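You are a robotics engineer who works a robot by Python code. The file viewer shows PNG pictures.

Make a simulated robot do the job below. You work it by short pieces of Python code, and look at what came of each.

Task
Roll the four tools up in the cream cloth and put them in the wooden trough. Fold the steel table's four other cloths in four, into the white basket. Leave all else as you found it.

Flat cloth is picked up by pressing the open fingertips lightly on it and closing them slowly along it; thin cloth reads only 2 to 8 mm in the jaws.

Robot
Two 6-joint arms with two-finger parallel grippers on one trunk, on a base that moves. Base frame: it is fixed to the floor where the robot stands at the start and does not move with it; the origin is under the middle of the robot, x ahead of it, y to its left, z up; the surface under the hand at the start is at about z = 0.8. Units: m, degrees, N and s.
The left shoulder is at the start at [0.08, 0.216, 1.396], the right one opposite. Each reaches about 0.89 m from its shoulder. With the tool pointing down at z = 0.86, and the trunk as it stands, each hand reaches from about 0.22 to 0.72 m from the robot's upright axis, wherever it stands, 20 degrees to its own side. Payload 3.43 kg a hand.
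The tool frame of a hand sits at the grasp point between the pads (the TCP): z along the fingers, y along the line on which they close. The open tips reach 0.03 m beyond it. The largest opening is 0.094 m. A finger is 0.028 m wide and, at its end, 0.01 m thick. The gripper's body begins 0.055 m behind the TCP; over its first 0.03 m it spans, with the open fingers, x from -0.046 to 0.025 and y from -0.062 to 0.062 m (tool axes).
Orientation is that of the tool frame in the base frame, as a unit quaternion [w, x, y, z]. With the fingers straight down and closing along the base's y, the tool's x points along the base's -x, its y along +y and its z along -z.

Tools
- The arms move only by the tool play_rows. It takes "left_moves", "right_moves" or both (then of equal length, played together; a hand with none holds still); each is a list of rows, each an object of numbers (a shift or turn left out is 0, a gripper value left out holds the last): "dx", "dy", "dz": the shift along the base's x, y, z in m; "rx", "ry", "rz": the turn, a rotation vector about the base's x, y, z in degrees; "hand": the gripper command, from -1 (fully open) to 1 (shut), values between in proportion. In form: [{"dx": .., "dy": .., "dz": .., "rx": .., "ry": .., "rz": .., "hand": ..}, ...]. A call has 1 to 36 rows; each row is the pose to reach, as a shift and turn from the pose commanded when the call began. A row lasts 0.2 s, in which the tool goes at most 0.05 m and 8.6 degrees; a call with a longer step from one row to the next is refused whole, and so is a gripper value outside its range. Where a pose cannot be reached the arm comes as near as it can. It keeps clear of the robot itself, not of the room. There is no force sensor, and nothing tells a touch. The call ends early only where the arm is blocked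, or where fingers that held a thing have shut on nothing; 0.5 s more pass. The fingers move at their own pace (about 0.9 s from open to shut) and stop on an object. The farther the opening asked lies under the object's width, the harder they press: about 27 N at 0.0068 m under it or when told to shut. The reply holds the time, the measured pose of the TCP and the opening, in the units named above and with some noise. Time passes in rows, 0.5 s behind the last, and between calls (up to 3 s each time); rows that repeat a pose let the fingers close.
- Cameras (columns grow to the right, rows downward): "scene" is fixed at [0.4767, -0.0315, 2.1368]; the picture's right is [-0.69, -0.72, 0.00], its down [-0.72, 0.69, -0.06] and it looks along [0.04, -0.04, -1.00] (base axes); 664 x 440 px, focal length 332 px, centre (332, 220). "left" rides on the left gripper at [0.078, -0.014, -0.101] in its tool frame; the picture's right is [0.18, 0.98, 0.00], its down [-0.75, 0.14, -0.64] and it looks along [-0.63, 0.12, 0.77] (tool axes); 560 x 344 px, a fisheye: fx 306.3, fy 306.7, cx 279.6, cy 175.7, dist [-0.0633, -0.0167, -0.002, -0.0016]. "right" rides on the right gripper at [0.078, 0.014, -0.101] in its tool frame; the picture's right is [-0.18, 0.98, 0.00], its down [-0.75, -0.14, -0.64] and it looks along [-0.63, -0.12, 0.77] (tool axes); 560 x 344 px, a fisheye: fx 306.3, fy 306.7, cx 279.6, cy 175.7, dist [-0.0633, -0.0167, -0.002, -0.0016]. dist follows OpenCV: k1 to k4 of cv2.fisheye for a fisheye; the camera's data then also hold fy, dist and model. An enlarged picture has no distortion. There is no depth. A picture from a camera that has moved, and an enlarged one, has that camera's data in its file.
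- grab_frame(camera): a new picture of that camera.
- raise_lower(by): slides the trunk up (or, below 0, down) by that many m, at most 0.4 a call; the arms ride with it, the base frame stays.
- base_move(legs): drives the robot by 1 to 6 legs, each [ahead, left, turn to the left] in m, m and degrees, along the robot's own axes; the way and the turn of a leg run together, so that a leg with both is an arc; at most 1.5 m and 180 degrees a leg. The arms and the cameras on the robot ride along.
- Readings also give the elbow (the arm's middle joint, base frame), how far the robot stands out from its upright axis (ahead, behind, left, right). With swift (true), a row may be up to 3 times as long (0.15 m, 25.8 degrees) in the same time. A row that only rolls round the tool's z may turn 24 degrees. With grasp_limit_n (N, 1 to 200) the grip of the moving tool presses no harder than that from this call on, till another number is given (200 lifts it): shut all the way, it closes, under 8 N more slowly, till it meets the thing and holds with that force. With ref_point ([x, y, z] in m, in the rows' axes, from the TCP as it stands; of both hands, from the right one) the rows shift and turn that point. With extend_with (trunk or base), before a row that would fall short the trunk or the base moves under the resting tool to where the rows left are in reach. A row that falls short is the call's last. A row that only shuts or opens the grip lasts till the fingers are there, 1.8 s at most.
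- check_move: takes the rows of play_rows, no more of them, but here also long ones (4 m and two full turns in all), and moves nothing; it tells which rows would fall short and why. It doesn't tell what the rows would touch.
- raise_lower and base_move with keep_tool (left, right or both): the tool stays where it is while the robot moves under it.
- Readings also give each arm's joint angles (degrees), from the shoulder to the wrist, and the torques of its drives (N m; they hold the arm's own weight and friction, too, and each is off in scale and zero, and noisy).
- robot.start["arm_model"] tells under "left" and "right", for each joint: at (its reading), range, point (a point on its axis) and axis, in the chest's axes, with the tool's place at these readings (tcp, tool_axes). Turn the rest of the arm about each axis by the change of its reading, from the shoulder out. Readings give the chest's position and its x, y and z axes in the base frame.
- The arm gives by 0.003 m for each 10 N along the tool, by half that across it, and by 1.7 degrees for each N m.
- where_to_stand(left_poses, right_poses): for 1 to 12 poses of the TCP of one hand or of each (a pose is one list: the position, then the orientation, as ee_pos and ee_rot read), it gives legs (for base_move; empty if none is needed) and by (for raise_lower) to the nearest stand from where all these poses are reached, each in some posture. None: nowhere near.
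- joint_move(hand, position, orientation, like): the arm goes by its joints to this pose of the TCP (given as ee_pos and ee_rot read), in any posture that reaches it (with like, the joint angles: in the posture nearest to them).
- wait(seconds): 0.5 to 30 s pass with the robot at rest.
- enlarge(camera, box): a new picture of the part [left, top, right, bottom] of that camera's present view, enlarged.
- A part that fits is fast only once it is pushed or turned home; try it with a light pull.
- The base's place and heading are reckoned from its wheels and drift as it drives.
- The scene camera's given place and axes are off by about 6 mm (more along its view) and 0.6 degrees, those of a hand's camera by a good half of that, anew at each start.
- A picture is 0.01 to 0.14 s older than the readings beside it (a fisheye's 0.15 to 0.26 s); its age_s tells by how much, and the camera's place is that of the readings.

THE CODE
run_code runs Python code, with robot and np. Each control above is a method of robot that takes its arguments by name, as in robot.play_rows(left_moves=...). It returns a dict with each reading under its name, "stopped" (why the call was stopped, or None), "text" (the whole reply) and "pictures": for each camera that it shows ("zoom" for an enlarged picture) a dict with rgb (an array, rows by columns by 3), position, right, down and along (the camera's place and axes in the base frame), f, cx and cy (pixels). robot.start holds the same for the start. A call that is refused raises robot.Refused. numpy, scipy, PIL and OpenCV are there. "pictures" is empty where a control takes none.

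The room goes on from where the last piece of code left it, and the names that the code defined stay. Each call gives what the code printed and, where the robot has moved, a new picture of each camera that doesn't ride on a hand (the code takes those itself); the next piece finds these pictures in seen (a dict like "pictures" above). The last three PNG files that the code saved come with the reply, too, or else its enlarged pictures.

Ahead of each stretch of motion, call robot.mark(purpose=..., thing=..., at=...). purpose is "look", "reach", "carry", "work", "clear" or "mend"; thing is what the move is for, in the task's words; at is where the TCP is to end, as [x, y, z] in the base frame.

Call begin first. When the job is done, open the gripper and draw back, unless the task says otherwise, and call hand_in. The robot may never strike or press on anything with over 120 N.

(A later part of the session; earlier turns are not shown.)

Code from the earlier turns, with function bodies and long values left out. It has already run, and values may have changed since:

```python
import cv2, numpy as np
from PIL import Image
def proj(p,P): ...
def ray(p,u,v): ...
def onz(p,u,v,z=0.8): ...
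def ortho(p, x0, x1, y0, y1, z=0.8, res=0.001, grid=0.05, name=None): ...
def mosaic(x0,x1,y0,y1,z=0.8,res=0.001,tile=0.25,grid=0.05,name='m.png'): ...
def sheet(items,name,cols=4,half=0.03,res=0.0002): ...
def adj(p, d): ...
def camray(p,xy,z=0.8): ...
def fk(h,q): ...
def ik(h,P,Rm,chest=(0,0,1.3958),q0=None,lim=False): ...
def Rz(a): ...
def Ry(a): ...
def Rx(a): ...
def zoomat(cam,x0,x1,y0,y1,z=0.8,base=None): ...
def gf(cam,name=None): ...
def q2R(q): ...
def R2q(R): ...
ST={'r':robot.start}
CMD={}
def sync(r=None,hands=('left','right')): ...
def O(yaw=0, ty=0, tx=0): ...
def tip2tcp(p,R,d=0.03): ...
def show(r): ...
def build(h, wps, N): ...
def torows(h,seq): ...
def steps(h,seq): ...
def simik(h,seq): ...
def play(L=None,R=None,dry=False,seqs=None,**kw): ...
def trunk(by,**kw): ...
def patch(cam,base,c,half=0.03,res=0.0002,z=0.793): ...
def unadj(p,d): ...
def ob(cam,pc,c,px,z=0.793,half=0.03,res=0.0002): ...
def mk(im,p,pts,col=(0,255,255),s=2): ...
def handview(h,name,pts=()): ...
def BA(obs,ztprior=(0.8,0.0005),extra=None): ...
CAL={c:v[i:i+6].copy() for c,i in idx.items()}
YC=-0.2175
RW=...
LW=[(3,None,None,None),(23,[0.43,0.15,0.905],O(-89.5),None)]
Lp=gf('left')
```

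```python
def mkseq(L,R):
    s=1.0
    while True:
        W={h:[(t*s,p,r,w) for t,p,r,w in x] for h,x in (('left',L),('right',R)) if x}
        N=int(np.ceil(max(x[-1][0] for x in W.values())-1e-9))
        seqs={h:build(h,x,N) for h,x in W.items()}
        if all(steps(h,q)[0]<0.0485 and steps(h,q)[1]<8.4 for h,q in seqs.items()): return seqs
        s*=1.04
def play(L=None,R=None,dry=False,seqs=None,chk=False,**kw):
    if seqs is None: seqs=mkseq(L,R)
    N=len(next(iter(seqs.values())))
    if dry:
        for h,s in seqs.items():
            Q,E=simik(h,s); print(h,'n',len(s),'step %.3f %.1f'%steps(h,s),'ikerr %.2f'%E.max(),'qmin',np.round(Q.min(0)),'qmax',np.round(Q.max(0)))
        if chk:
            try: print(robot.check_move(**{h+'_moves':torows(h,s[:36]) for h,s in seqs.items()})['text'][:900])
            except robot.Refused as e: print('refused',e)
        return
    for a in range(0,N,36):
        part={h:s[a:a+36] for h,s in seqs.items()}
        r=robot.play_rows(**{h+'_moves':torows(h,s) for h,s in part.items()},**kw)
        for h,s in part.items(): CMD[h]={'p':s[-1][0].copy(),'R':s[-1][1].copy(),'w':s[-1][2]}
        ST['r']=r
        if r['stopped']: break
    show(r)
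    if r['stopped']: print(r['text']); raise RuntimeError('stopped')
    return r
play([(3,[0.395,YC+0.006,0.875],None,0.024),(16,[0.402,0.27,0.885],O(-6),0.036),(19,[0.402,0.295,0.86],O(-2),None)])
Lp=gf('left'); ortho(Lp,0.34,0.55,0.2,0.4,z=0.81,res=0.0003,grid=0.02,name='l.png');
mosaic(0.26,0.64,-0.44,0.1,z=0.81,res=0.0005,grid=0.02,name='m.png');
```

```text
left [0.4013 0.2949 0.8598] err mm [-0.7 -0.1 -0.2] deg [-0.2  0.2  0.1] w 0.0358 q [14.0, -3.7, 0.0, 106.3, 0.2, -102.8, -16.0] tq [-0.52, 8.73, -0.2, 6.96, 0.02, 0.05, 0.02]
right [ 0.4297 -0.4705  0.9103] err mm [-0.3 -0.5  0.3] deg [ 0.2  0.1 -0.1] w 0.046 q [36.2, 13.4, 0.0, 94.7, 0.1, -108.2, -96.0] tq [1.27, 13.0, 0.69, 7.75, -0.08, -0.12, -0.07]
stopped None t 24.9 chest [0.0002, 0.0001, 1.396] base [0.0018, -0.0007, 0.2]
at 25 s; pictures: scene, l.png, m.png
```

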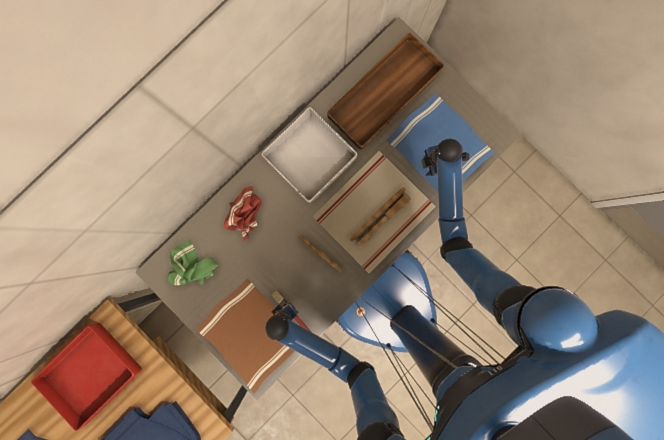

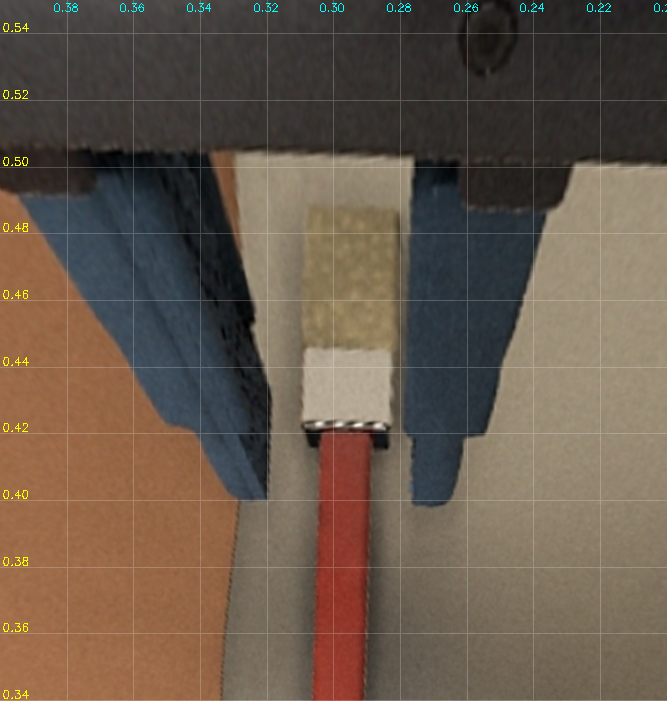

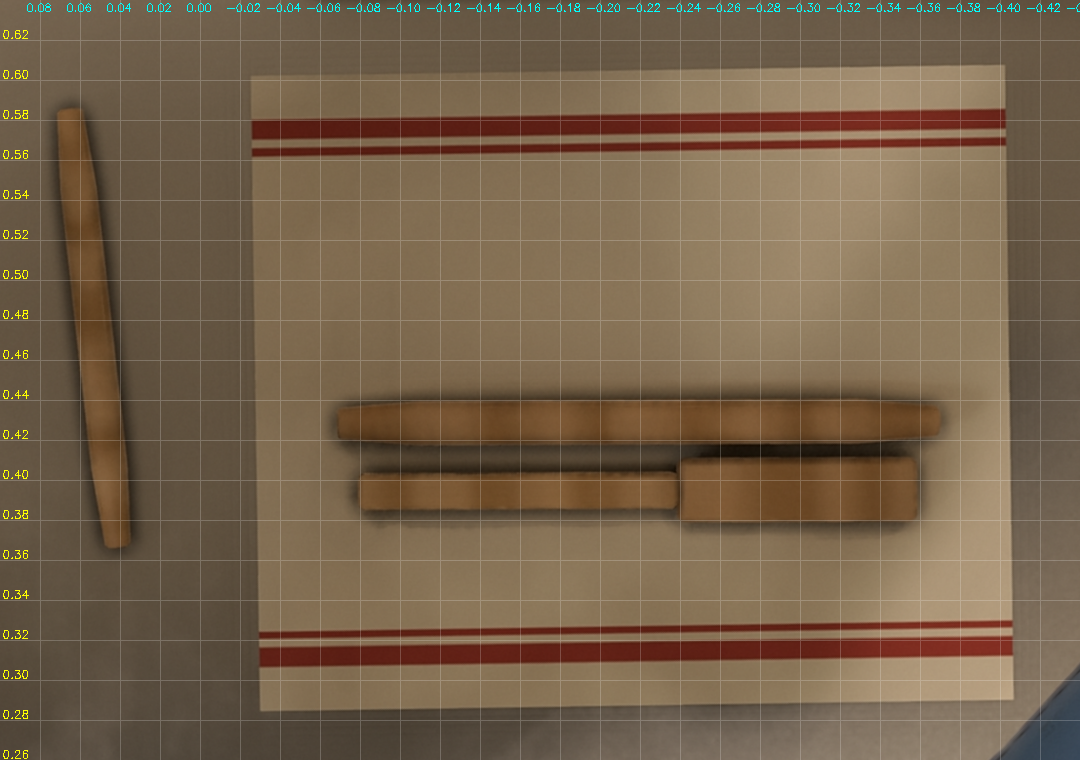

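```python
play([(4,[0.399,0.2965,0.8315],None,0.034),(5,None,None,0.0)])
robot.mark(purpose='carry',thing='brush (tool) onto the cream cloth',at=[0.3945,-0.236,0.846])
play([(3,[0.399,0.285,0.872],None,None),(16,[0.394,-0.21,0.885],O(-86),None),(20,[0.3945,-0.236,0.858],O(-89.6),None)])
Lp=handview('left','l.png')
mosaic(0.33,0.5,-0.42,-0.04,z=0.82,res=0.0004,grid=0.02,name='m.png');
```

```text
left [0.399  0.296  0.8313] err mm [ 0.  -0.5 -0.2] deg [0.  0.1 0.1] w 0.0149 q [14.1, -4.3, 0.0, 101.8, -0.1, -97.5, -16.2] tq [-0.76, 8.17, -0.42, 7.38, -0.04, -0.04, 0.01]
right [ 0.4298 -0.4705  0.9102] err mm [-0.2 -0.5  0.2] deg [ 0.2  0.1 -0.1] w 0.046 q [36.2, 13.4, 0.0, 94.7, 0.1, -108.2, -96.0] tq [0.65, 13.62, 0.63, 8.08, -0.03, -0.12, -0.02]
stopped None t 26.4 chest [0.0002, -0.0, 1.396] base [0.0018, -0.0007, 0.2]
left [ 0.3945 -0.2366  0.8582] err mm [ 0.  -0.6  0.2] deg [0.2 0.1 0.2] w 0.0149 q [-55.2, 34.7, 0.0, 52.0, -0.1, -86.9, -34.1] tq [-0.04, 20.27, -0.33, 6.82, 0.01, 0.07, -0.07]
right [ 0.4298 -0.4706  0.9101] err mm [-0.2 -0.6  0.1] deg [ 0.2  0.1 -0.1] w 0.046 q [36.1, 13.4, 0.0, 94.7, 0.1, -108.2, -96.0] tq [1.36, 13.29, 1.0, 8.23, 0.04, -0.06, 0.0]
stopped None t 31.4 chest [0.0002, -0.0002, 1.396] base [0.0018, -0.0007, 0.2]
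at 31 s; pictures: scene, l.png, m.png
```

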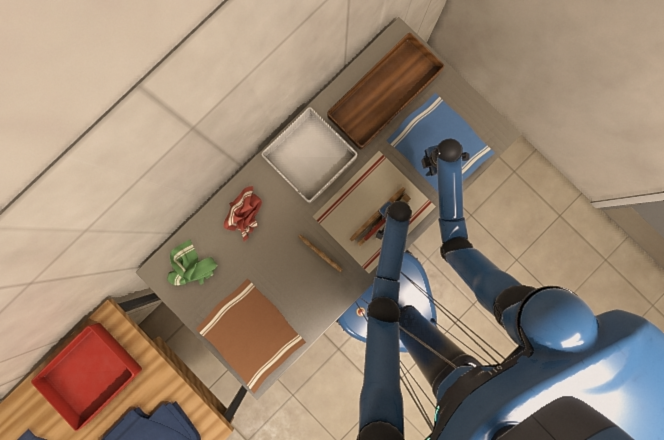

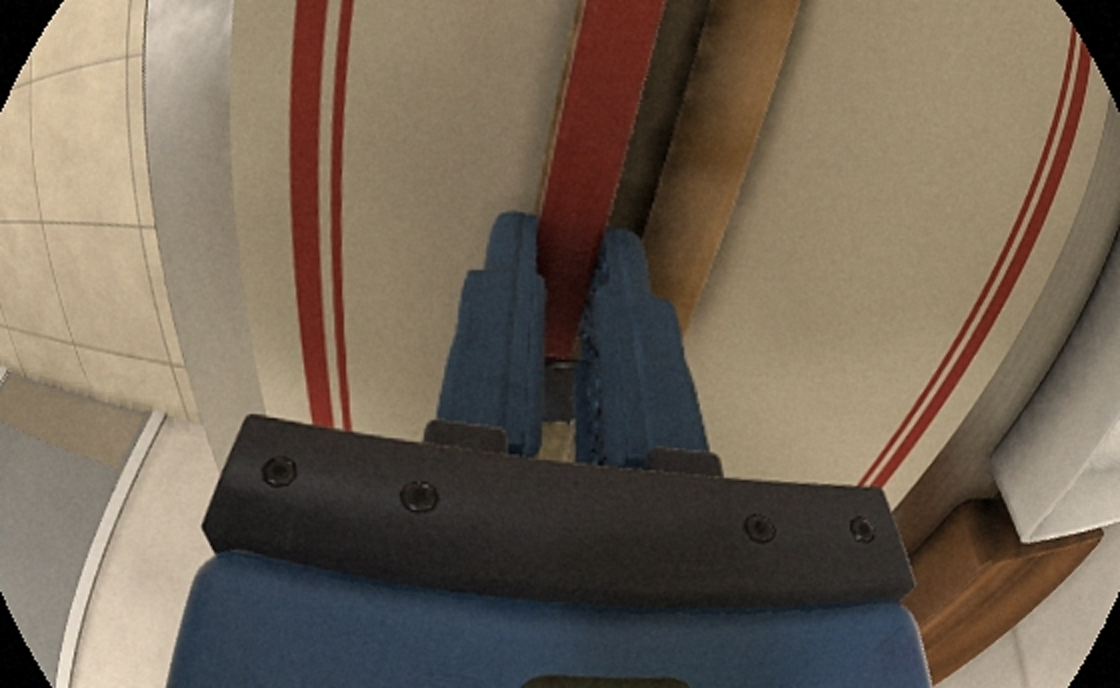

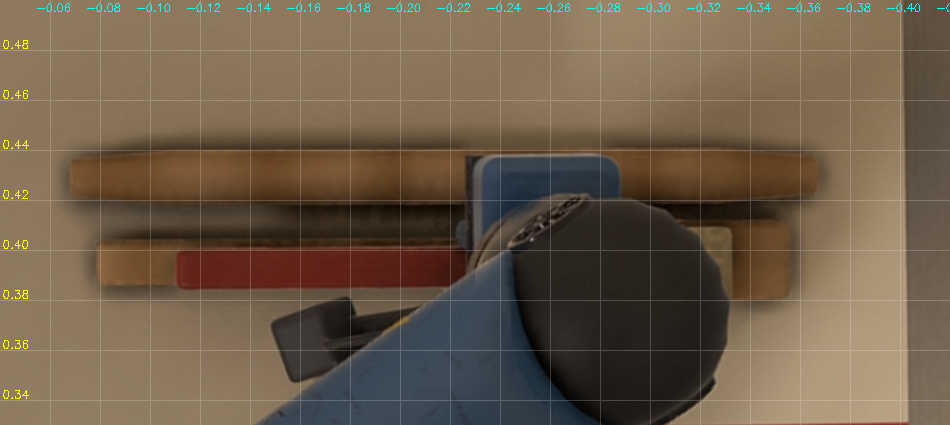

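```python
play([(3,[0.3953,-0.236,0.8440],None,None)])
```

```text
left [ 0.395  -0.2366  0.8435] err mm [-0.3 -0.6 -0.5] deg [0.2 0.1 0.2] w 0.0149 q [-55.2, 35.5, 0.0, 47.8, -0.1, -83.5, -34.2] tq [-0.64, 19.99, -0.44, 7.03, -0.02, 0.0, -0.01]
right [ 0.4298 -0.4706  0.9101] err mm [-0.2 -0.6  0.1] deg [ 0.2  0.1 -0.1] w 0.046 q [36.1, 13.4, 0.0, 94.7, 0.1, -108.2, -96.0] tq [0.86, 12.73, 0.53, 8.07, -0.07, -0.12, 0.03]
stopped None t 32.3 chest [0.0003, -0.0002, 1.396] base [0.0018, -0.0007, 0.2]
at 32 s; pictures: scene
```

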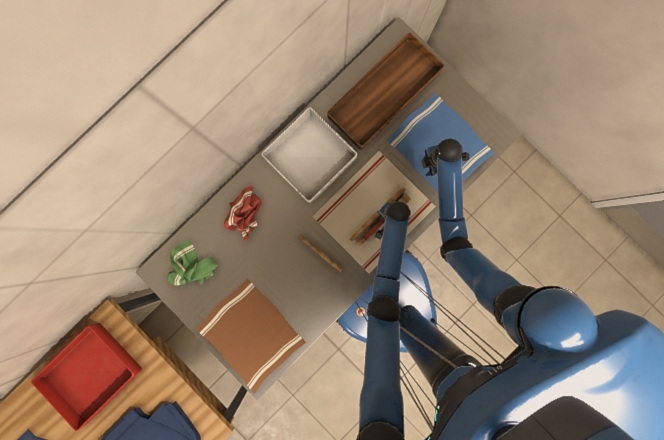

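```python
play([(1,[0.3953,-0.236,0.8425],None,None),(2,None,None,0.021)])
robot.mark(purpose='reach',thing='short rolling pin (tool)',at=[0.476,0.053,0.833])
play([(3,[0.3953,-0.234,0.88],None,0.022),(13,[0.47,0.035,0.885],O(2),0.04),(16,[0.476,0.053,0.858],O(6.1),None)])
Lp=gf('left'); ortho(Lp,0.42,0.6,-0.05,0.15,z=0.809,res=0.0003,grid=0.02,name='l.png');
mosaic(0.33,0.5,-0.42,-0.04,z=0.82,res=0.0004,grid=0.02,name='m.png');
```

```text
left [ 0.3947 -0.2364  0.8423] err mm [-0.6 -0.4 -0.2] deg [ 0.2  0.1 -0.1] w 0.0208 q [-55.2, 35.5, 0.0, 47.7, 0.0, -83.3, -34.5] tq [-0.74, 19.28, -0.24, 6.63, 0.02, 0.03, -0.02]
right [ 0.4299 -0.4706  0.9101] err mm [-0.1 -0.6  0.1] deg [ 0.2  0.1 -0.1] w 0.046 q [36.2, 13.4, 0.0, 94.7, 0.1, -108.2, -96.0] tq [0.91, 13.27, 0.67, 8.34, -0.01, -0.09, -0.01]
stopped None t 33.2 chest [0.0004, -0.0002, 1.396] base [0.0018, -0.0007, 0.2]
left [0.4763 0.0529 0.8583] err mm [ 0.3 -0.1  0.3] deg [ 0.1  0.1 -0.3] w 0.0389 q [-22.3, 11.6, 0.0, 87.7, 0.0, -99.4, 28.2] tq [-0.4, 13.51, -0.3, 7.22, -0.03, 0.0, -0.03]
right [ 0.4298 -0.4706  0.9102] err mm [-0.2 -0.6  0.2] deg [ 0.2  0.1 -0.1] w 0.046 q [36.2, 13.4, 0.0, 94.7, 0.1, -108.2, -96.0] tq [0.82, 13.02, 0.94, 8.13, -0.02, -0.17, -0.02]
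stopped None t 38.7 chest [0.0003, -0.0001, 1.396] base [0.0018, -0.0007, 0.2]
at 39 s; pictures: scene, l.png, m.png
```

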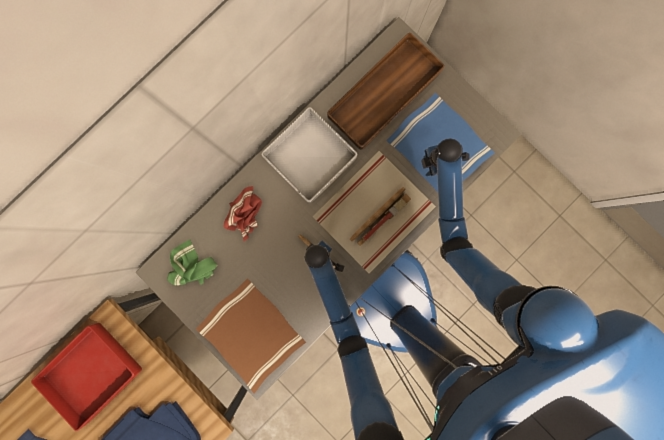

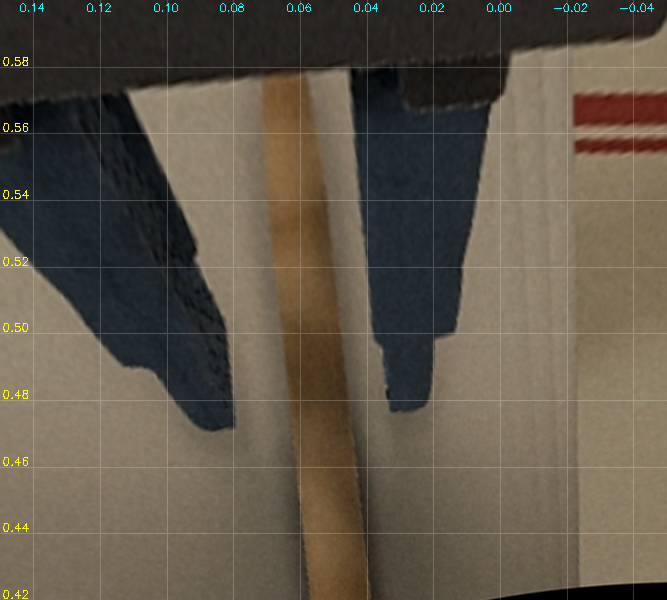

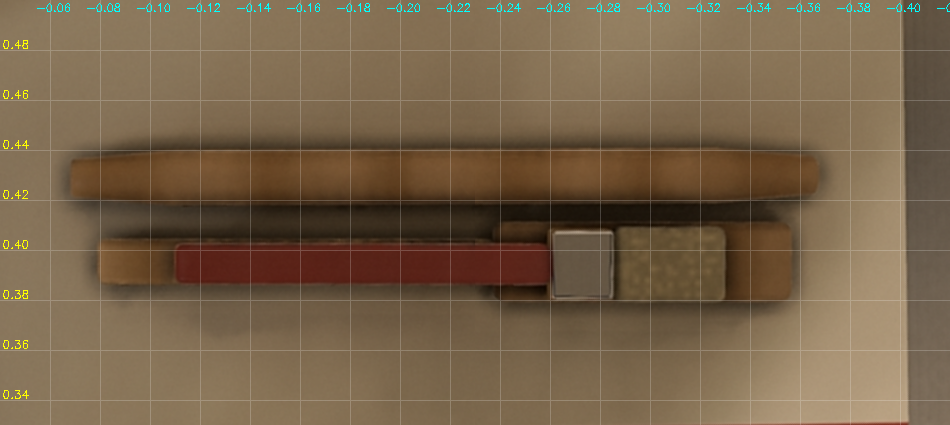

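```python
play([(4,[0.475,0.0525,0.8345],None,0.036),(5,None,None,0.0)])
robot.mark(purpose='carry',thing='short rolling pin (tool) onto the cream cloth',at=[0.4135,-0.225,0.855])
play([(3,[0.473,0.045,0.875],None,None),(13,[0.416,-0.205,0.89],O(-85),None),(17,[0.4138,-0.225,0.86],O(-89.7),None),(19,[0.4138,-0.225,0.855],None,None)])
Lp=handview('left','l.png')
mosaic(0.33,0.5,-0.42,-0.04,z=0.825,res=0.0004,grid=0.02,name='m.png');
```

```text
left [0.4749 0.0526 0.8345] err mm [-0.1  0.1  0. ] deg [0.1 0.1 0.2] w 0.0169 q [-22.5, 11.4, 0.0, 83.7, -0.1, -95.2, 28.8] tq [-0.28, 13.62, 0.01, 7.17, -0.01, -0.05, -0.03]
right [ 0.4298 -0.4706  0.9102] err mm [-0.2 -0.6  0.2] deg [ 0.2  0.1 -0.1] w 0.046 q [36.2, 13.4, 0.0, 94.7, 0.1, -108.2, -96.0] tq [1.34, 12.2, 0.93, 8.28, 0.02, -0.08, -0.04]
stopped None t 40.5 chest [0.0003, -0.0001, 1.396] base [0.0018, -0.0007, 0.2]
left [ 0.414  -0.2256  0.855 ] err mm [ 0.2 -0.6  0. ] deg [-0.   0.2  0.2] w 0.0169 q [-52.9, 35.3, 0.0, 50.3, 0.1, -85.6, -36.7] tq [-0.61, 20.36, 0.02, 7.02, -0.02, -0.05, -0.01]
right [ 0.4298 -0.4706  0.9101] err mm [-0.2 -0.6  0.1] deg [ 0.2  0.1 -0.1] w 0.046 q [36.1, 13.4, 0.0, 94.7, 0.1, -108.2, -96.0] tq [1.14, 13.23, 0.3, 8.07, -0.04, -0.17, -0.06]
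stopped None t 46.8 chest [0.0003, -0.0002, 1.396] base [0.0018, -0.0007, 0.2]
at 47 s; pictures: scene, l.png, m.png
```

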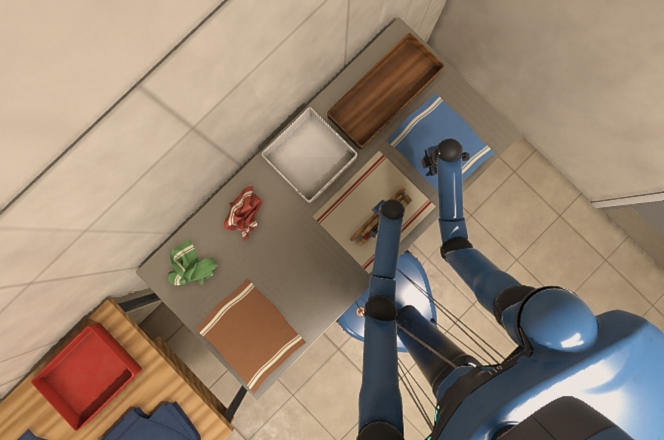

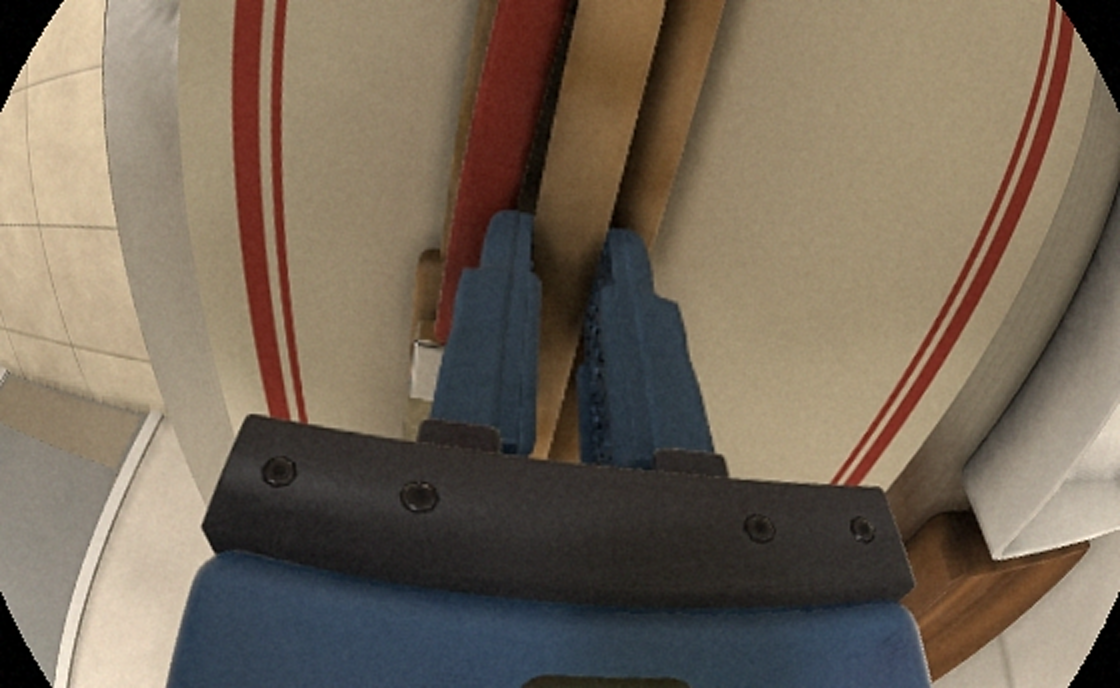

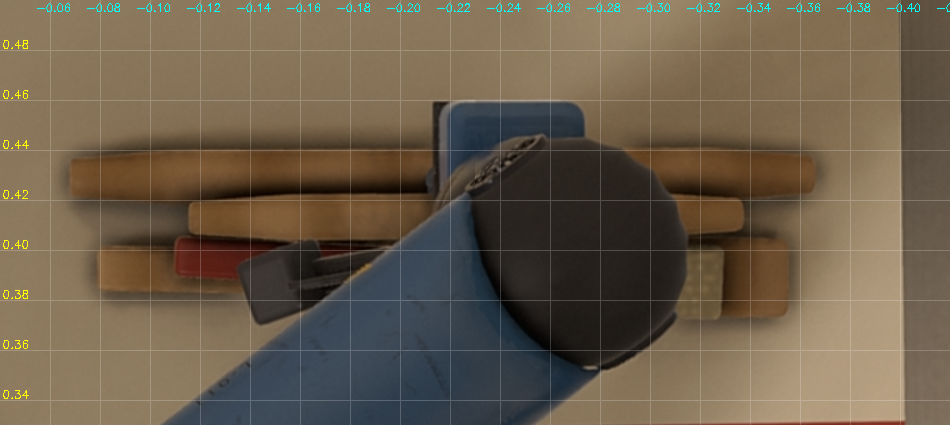

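```python
robot.mark(purpose='clear',thing='short rolling pin (tool)',at=[0.4138,-0.222,0.895])
play([(1,[0.4143,-0.225,0.855],None,None),(2,None,None,0.024)])
robot.mark(purpose='reach',thing='near edge of the cream cloth',at=[0.305,-0.08,0.8295])
play([(3,[0.4138,-0.222,0.893],None,0.025),(13,[0.305,-0.08,0.868],O(-89.4),0.036)],[(13,[0.308,-0.355,0.868],O(90.6),0.036)])
La=gf('left'); Ra=gf('right')
ortho(La,0.22,0.5,-0.3,0.0,z=0.801,res=0.0004,grid=0.02,name='l.png');
ortho(Ra,0.22,0.5,-0.43,-0.13,z=0.801,res=0.0004,grid=0.02,name='r.png');
mosaic(0.26,0.64,-0.44,0.0,z=0.82,res=0.0005,grid=0.02,name='m.png');
```

```text
left [ 0.4142 -0.2259  0.8549] err mm [-0.1 -0.9 -0.1] deg [-0.   0.2  0.2] w 0.0238 q [-52.9, 35.4, 0.0, 50.1, 0.1, -85.5, -36.7] tq [-0.71, 19.52, -0.18, 6.81, -0.03, -0.05, -0.01]
right [ 0.4298 -0.4706  0.9101] err mm [-0.2 -0.6  0.1] deg [ 0.2  0.1 -0.1] w 0.046 q [36.2, 13.4, 0.0, 94.7, 0.1, -108.2, -96.0] tq [0.91, 13.45, 0.85, 7.82, -0.04, -0.13, -0.05]
stopped None t 47.8 chest [0.0003, -0.0002, 1.396] base [0.0018, -0.0007, 0.2]
left [ 0.3045 -0.0797  0.8681] err mm [-0.5  0.3  0.1] deg [-0.   0.2 -0.1] w 0.0349 q [-52.7, 2.6, 0.0, 100.7, 0.1, -103.4, -36.8] tq [-0.13, 10.82, -0.12, 7.13, 0.03, 0.0, -0.06]
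right [ 0.308  -0.355   0.8679] err mm [ 0.   0.  -0.1] deg [0. 0. 0.] w 0.037 q [31.4, -13.8, 0.0, 117.2, -0.1, -103.4, -122.2] tq [1.19, 4.57, 0.08, 8.21, -0.13, -0.1, -0.09]
stopped None t 50.7 chest [0.0, -0.0, 1.396] base [0.0018, -0.0007, 0.2]
at 51 s; pictures: scene, l.png, r.png, m.png
```

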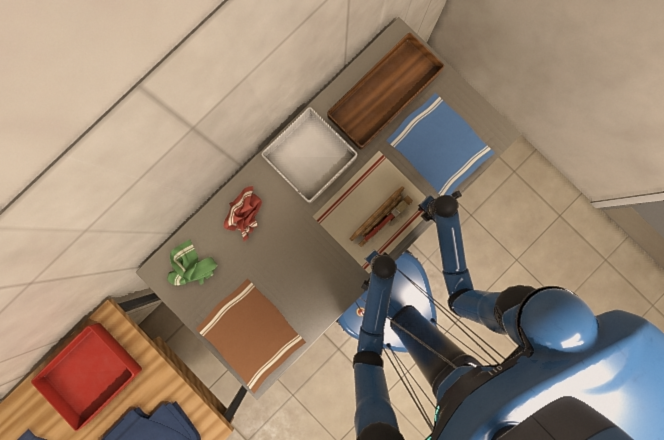

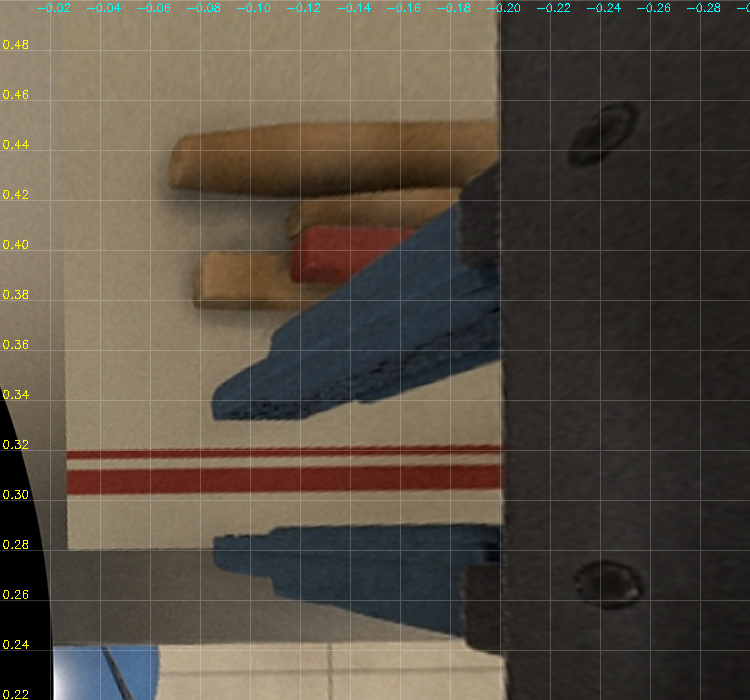

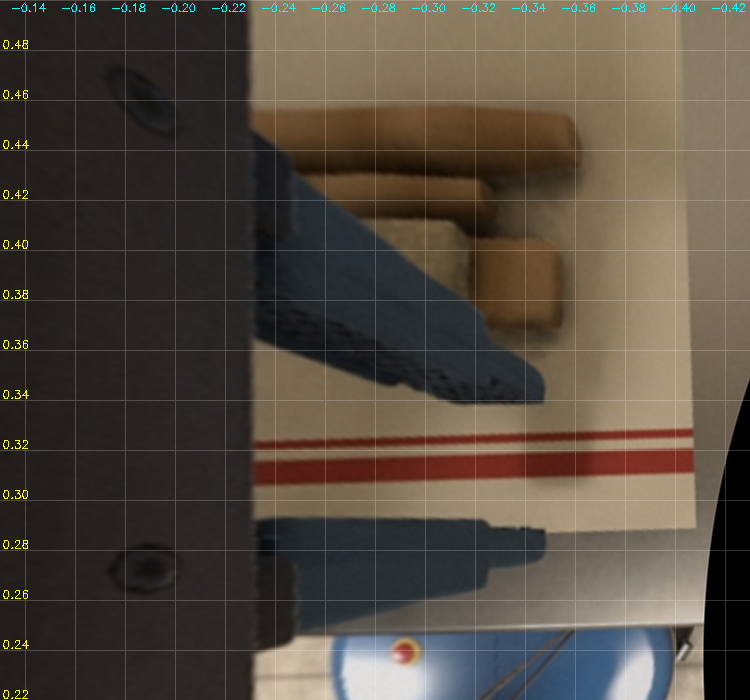

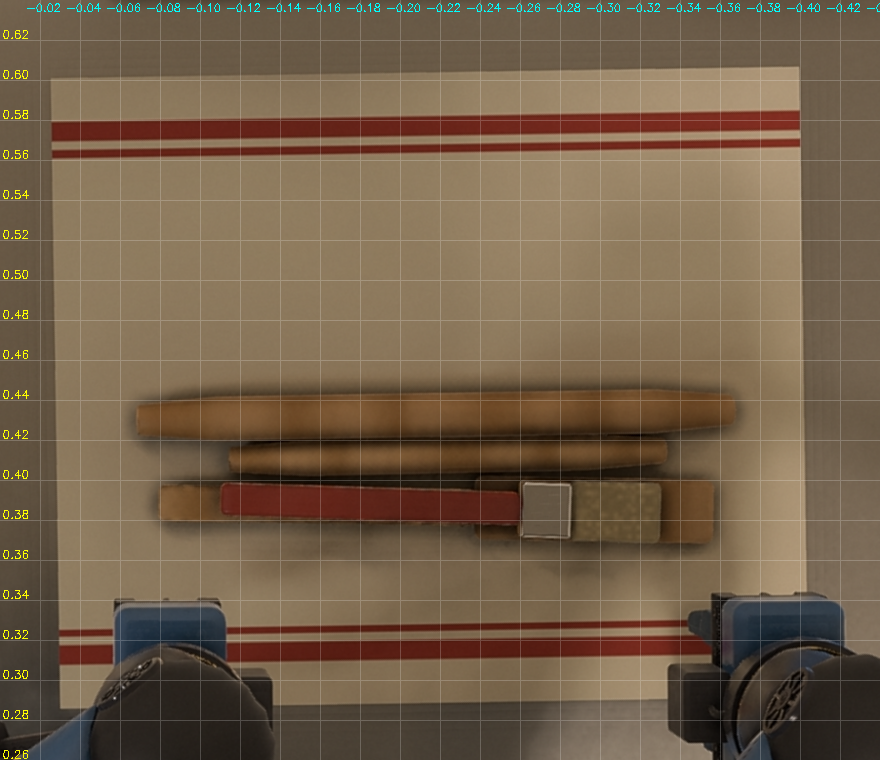

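```python
robot.mark(purpose='reach',thing='near edge of the cream cloth',at=[0.305,-0.08,0.8295])
r=robot.base_move(legs=[[0,-0.215,0]],keep_tool='both'); show(r); print(r['text'][-300:])
r=trunk(0.06,keep_tool='both')
Lb=gf('left'); Rb=gf('right')
ortho(Lb,0.22,0.5,-0.3,0.0,z=0.801,res=0.0004,grid=0.02,name='l.png');
ortho(Rb,0.22,0.5,-0.43,-0.13,z=0.801,res=0.0004,grid=0.02,name='r.png');
```

```text
left [ 0.3065 -0.0831  0.8684] err mm [ 1.5 -3.1  0.4] deg [-0.   0.2 -0.3] w 0.0349 q [-19.7, -18.3, 0.0, 120.9, 0.1, -102.8, -69.7] tq [-0.7, 3.13, -0.16, 7.12, -0.12, 0.03, -0.03]
right [ 0.3085 -0.3575  0.8677] err mm [ 0.5 -2.5 -0.3] deg [-0.2 -0.  -0.1] w 0.037 q [-18.5, -18.2, 0.0, 120.7, -0.1, -102.6, -72.3] tq [1.72, 2.65, 0.56, 8.51, 0.18, 0.03, -0.08]
stopped None t 55.5 chest [0.0013, -0.2167, 1.396] base [-0.0005, -0.2178, -0.3]
03, -0.08]
right_elbow: [0.006, -0.457, 1.04]
trunk travel left (down, up): [-0.728, 0.112]
robot x, y, heading: [-0.0005, -0.2178, -0.3]
stands out: [0.36, 0.33, 0.34, 0.34]
chest position: [0.0013, -0.2167, 1.396]
chest axes: [[1.0, -0.0039, -0.0001], [0.0039, 1.0, 0.0004], [0.0001, -0.0004, 1.0]]
left [ 0.3063 -0.0827  0.8679] err mm [ 1.3 -2.7 -0.1] deg [-0.   0.2 -0.3] w 0.0349 q [-19.8, -18.4, 0.0, 110.1, 0.1, -91.9, -69.7] tq [-0.61, 2.93, 0.0, 7.35, -0.01, -0.11, -0.05]
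right [ 0.3087 -0.3573  0.8671] err mm [ 0.7 -2.3 -0.9] deg [-0.2 -0.  -0.1] w 0.037 q [-18.4, -18.2, 0.0, 109.8, -0.1, -91.6, -72.3] tq [0.8, 2.15, 0.84, 8.04, -0.03, -0.1, 0.01]
stopped None t 57.1 chest [0.0013, -0.2161, 1.456] base [-0.0005, -0.2177, -0.3]
at 57 s; pictures: scene, l.png, r.png
```

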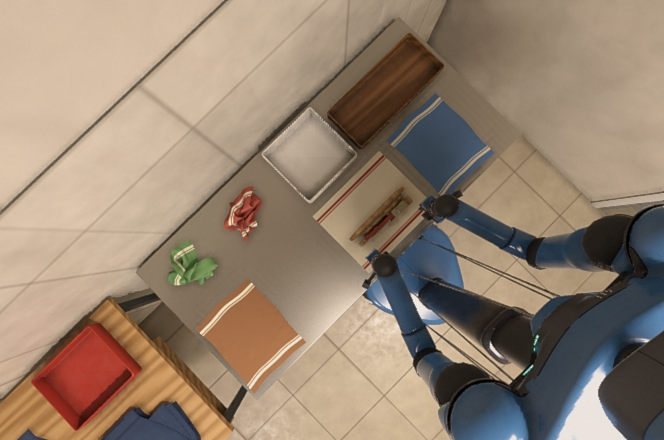

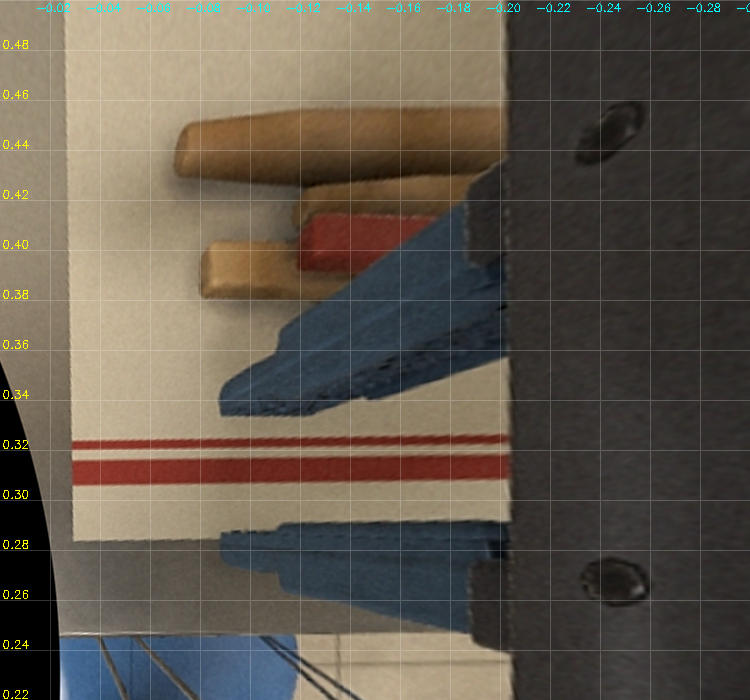

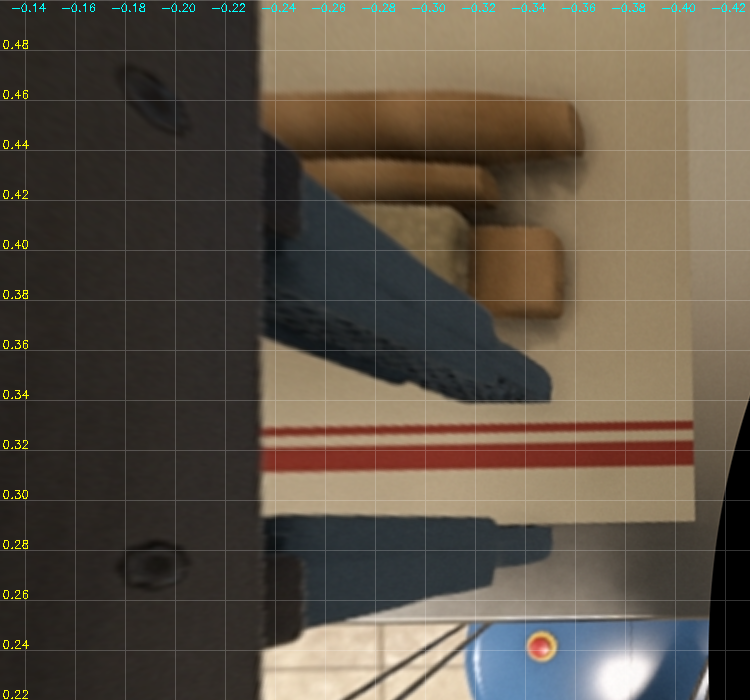

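```python
sync()
play([(5,[0.3095,-0.082,0.833],O(-89.3),0.035),(7,[0.3095,-0.082,0.8295],None,None)],[(5,[0.315,-0.355,0.833],O(90.7),0.035),(7,[0.315,-0.355,0.8295],None,None)])
def zt(h,name=None,box=(150,30,410,230)):
    p=adj(robot.enlarge(camera=h,box=list(box))['pictures']['zoom'],CAL[h]); 
    if name: Image.fromarray(p['rgb']).save(name)
    return p
def both(name='b.png',box=(130,0,430,240)):
    a=zt('left',box=box)['rgb']; b=zt('right',box=box)['rgb']; Image.fromarray(np.hstack([a,b])).save(name)
both()
```

```text
left [ 0.31   -0.0819  0.8311] err mm [0.5 0.1 1.6] deg [-0.   0.2  0.1] w 0.0348 q [-19.3, -17.0, 0.0, 102.4, 0.0, -85.5, -69.7] tq [-0.47, 2.69, -0.3, 6.24, -0.01, 0.07, 0.0]
right [ 0.3149 -0.3545  0.8312] err mm [-0.1  0.5  1.7] deg [-0.2 -0.  -0.2] w 0.034 q [-18.5, -16.3, 0.0, 101.8, 0.0, -85.6, -72.2] tq [1.12, 2.57, 0.63, 7.13, -0.02, -0.14, -0.06]
stopped None t 59.0 chest [0.0007, -0.2161, 1.4561] base [-0.0006, -0.2177, -0.3]
at 59 s; pictures: scene, b.png
```

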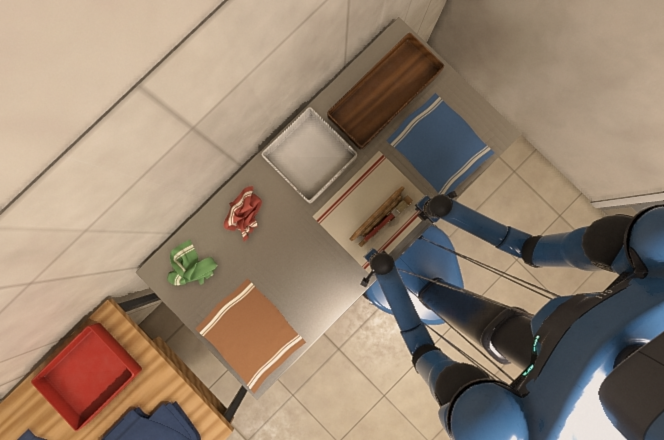

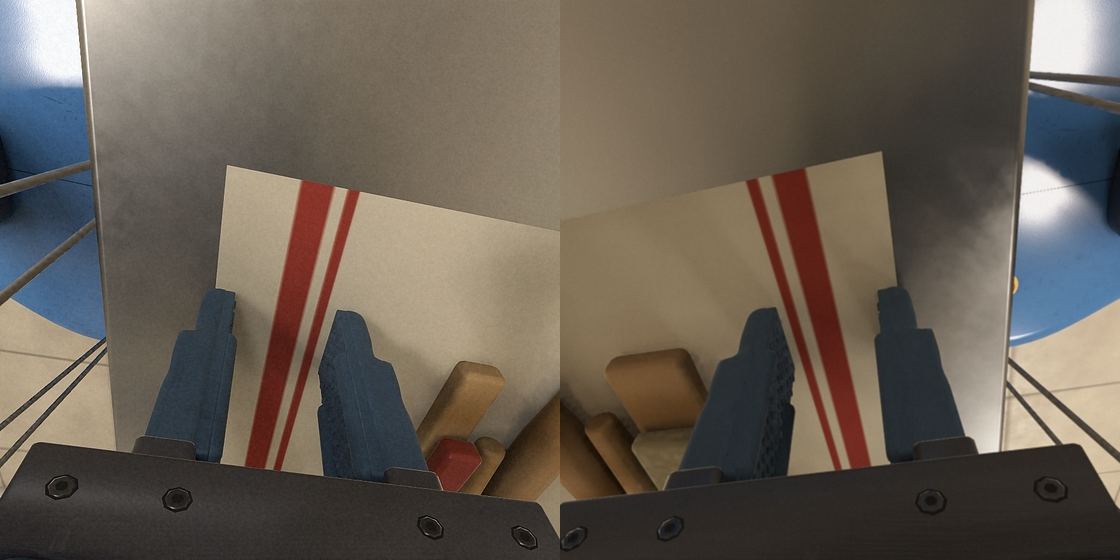

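```python
robot.mark(purpose='work',thing='cream cloth: pinch the near edge',at=[0.3245,-0.082,0.8295])
def pinchseq(h,shift,n=6,hold=2):
    c=CMD[h]; seq=[]
    for k in range(1,n+1):
        w=c['w']*(1-k/n)
        f=max(0,(k-0.7))/(n-0.7)
        seq.append((c['p']+np.array(shift)*f,c['R'],w))
    for k in range(hold): seq.append(seq[-1])
    return seq
play(seqs={'left':pinchseq('left',[0.014,0,0]),'right':pinchseq('right',[0.014,0,0])})
both()
```

```text
left [ 0.3227 -0.0824  0.831 ] err mm [-0.8 -0.4  1.5] deg [-0.1 -0.2 -0.1] w 0.0019 q [-18.5, -15.3, 0.0, 101.0, 0.0, -85.5, -70.6] tq [-0.44, 3.6, -0.02, 6.1, -0.16, 0.16, -0.02]
right [ 0.328  -0.3548  0.8312] err mm [-1.   0.2  1.7] deg [ 0.  -0.2 -0.2] w 0.0019 q [-17.5, -14.4, 0.0, 100.3, 0.0, -85.8, -73.1] tq [0.9, 3.3, 0.93, 6.55, -0.16, 0.09, -0.05]
stopped None t 61.1 chest [0.0005, -0.2162, 1.456] base [-0.0006, -0.2177, -0.3]
at 61 s; pictures: scene, b.png
```

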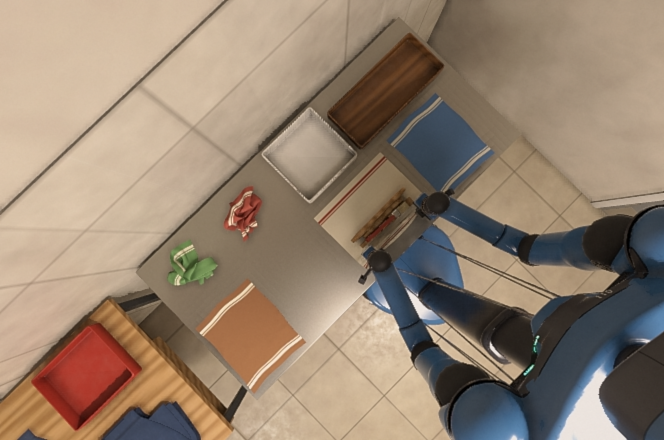

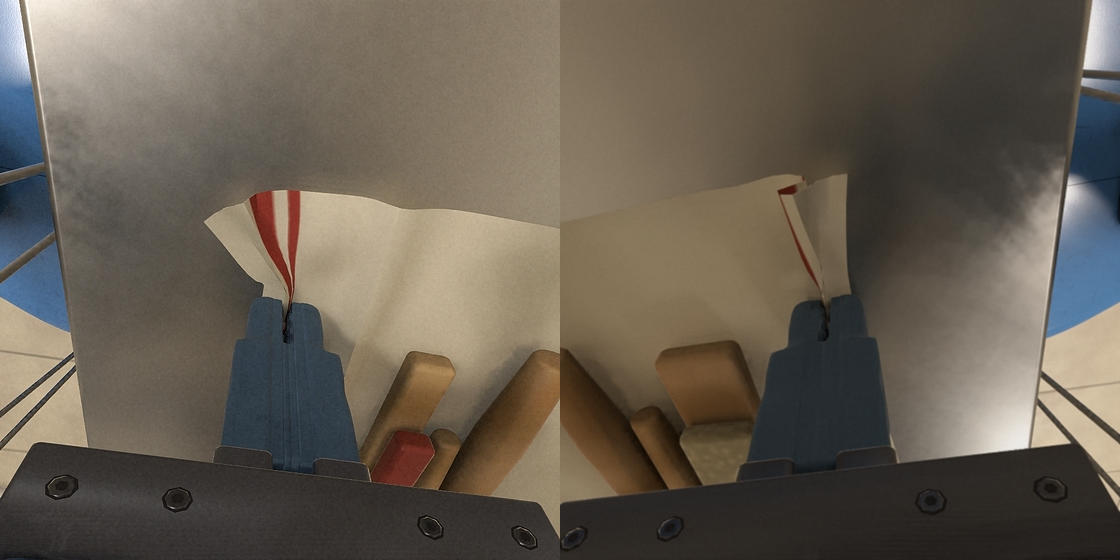

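```python
robot.mark(purpose='work',thing='cream cloth: roll the near edge over the tools',at=[0.47,-0.082,0.86])
def tp(x,y,z,yaw,ty=0,tx=0): 
    R=O(yaw,ty,tx); return tip2tcp([x,y,z],R),R
def bi(path,yl,yr,dxr=0.004,yawl=-89.3,yawr=90.7):
    L=[];Rr=[]
    for t,x,z,ty,w in path:
        L.append((t,*tp(x,yl,z,yawl,ty),w)); Rr.append((t,*tp(x+dxr,yr,z,yawr,ty),w))
    return L,Rr
LW,RW=bi([(3,0.334,0.826,-2,None),(6,0.358,0.845,-5,None),(9,0.385,0.856,-8,None),(13,0.415,0.864,-10,None)],-0.082,-0.355)
play(LW,RW,dry=True); play(LW,RW); both(box=(80,0,480,260))
mosaic(0.26,0.64,-0.44,0.0,z=0.82,res=0.0005,grid=0.02,name='m.png');
```

```text
left n 13 step 0.012 1.1 ikerr 0.00 qmin [ -18.  -15.    0.   92.    0. -106.  -77.] qmax [-12.   4.   0. 103.   2. -87. -71.]
right n 13 step 0.012 1.1 ikerr 0.00 qmin [ -17.  -14.    0.   91.    0. -106.  -79.] qmax [-12.   5.   0. 103.   2. -87. -74.]
left [ 0.4205 -0.082   0.894 ] err mm [0.3 0.  0.5] deg [-0.1 -0.3  0. ] w 0.0019 q [-12.1, 3.9, 0.0, 92.6, 2.1, -106.0, -76.6] tq [-0.98, 10.24, -0.27, 7.04, -0.06, -0.14, 0.02]
right [ 0.4243 -0.3546  0.8945] err mm [0.1 0.4 1. ] deg [ 0.1 -0.3  0.1] w 0.0019 q [-11.8, 4.7, 0.0, 91.8, 2.1, -106.0, -78.9] tq [1.46, 9.75, 0.08, 7.48, -0.05, -0.4, -0.08]
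stopped None t 64.0 chest [0.0016, -0.2161, 1.456] base [-0.0005, -0.2177, -0.3]
at 64 s; pictures: scene, b.png, m.png
```

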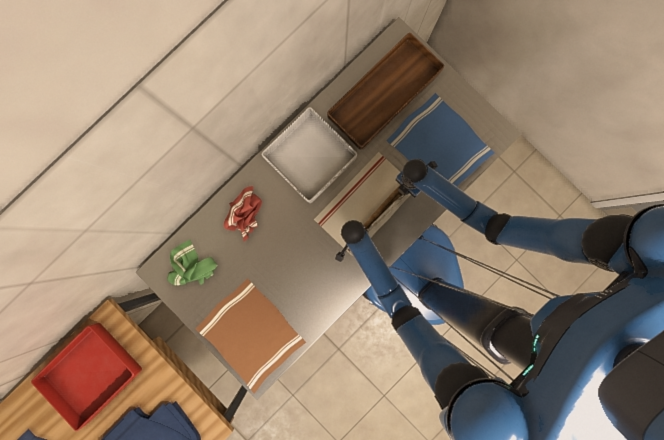

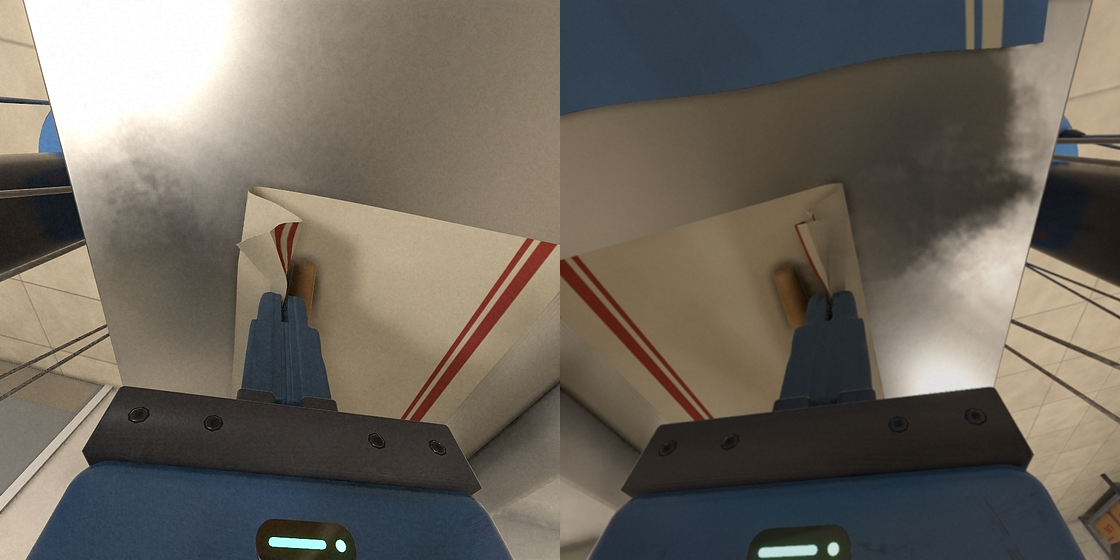

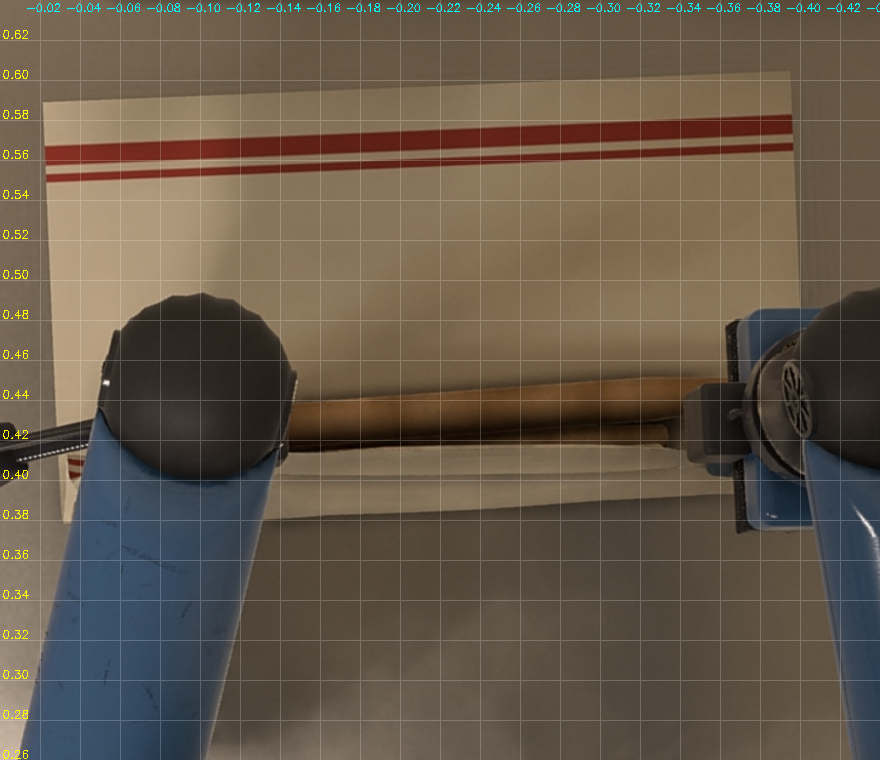

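```python
LW,RW=bi([(4,0.44,0.855,-14,None),(8,0.458,0.838,-18,None),(11,0.463,0.824,-20,None)],-0.082,-0.355,dxr=0.009)
play(LW,RW,dry=True); play(LW,RW); both(box=(130,0,430,240))
mosaic(0.33,0.64,-0.44,0.0,z=0.82,res=0.0005,grid=0.02,name='m.png');
```

```text
left n 11 step 0.009 1.3 ikerr 0.00 qmin [ -12.    5.    0.   61.    2. -106.  -79.] qmax [ -10.   20.    0.   91.    3. -101.  -77.]
right n 11 step 0.011 1.3 ikerr 0.00 qmin [ -12.    6.    0.   58.    2. -106.  -81.] qmax [ -10.   22.    0.   90.    3. -100.  -79.]
left [ 0.4735 -0.082   0.8521] err mm [ 0.2  0.  -0.1] deg [-0.1 -0.2 -0.1] w 0.0019 q [-9.7, 20.0, 0.0, 61.6, 3.5, -101.1, -79.3] tq [-0.42, 14.36, -0.34, 6.69, -0.1, -0.38, 0.0]
right [ 0.4825 -0.3549  0.8532] err mm [0.2 0.1 1. ] deg [ 0.2 -0.   0.2] w 0.0019 q [-9.5, 22.0, 0.0, 58.7, 3.2, -100.3, -81.6] tq [1.62, 14.51, 0.94, 7.72, -0.21, -0.46, -0.09]
stopped None t 66.6 chest [0.0019, -0.2161, 1.456] base [-0.0005, -0.2177, -0.3]
at 67 s; pictures: scene, b.png, m.png
```

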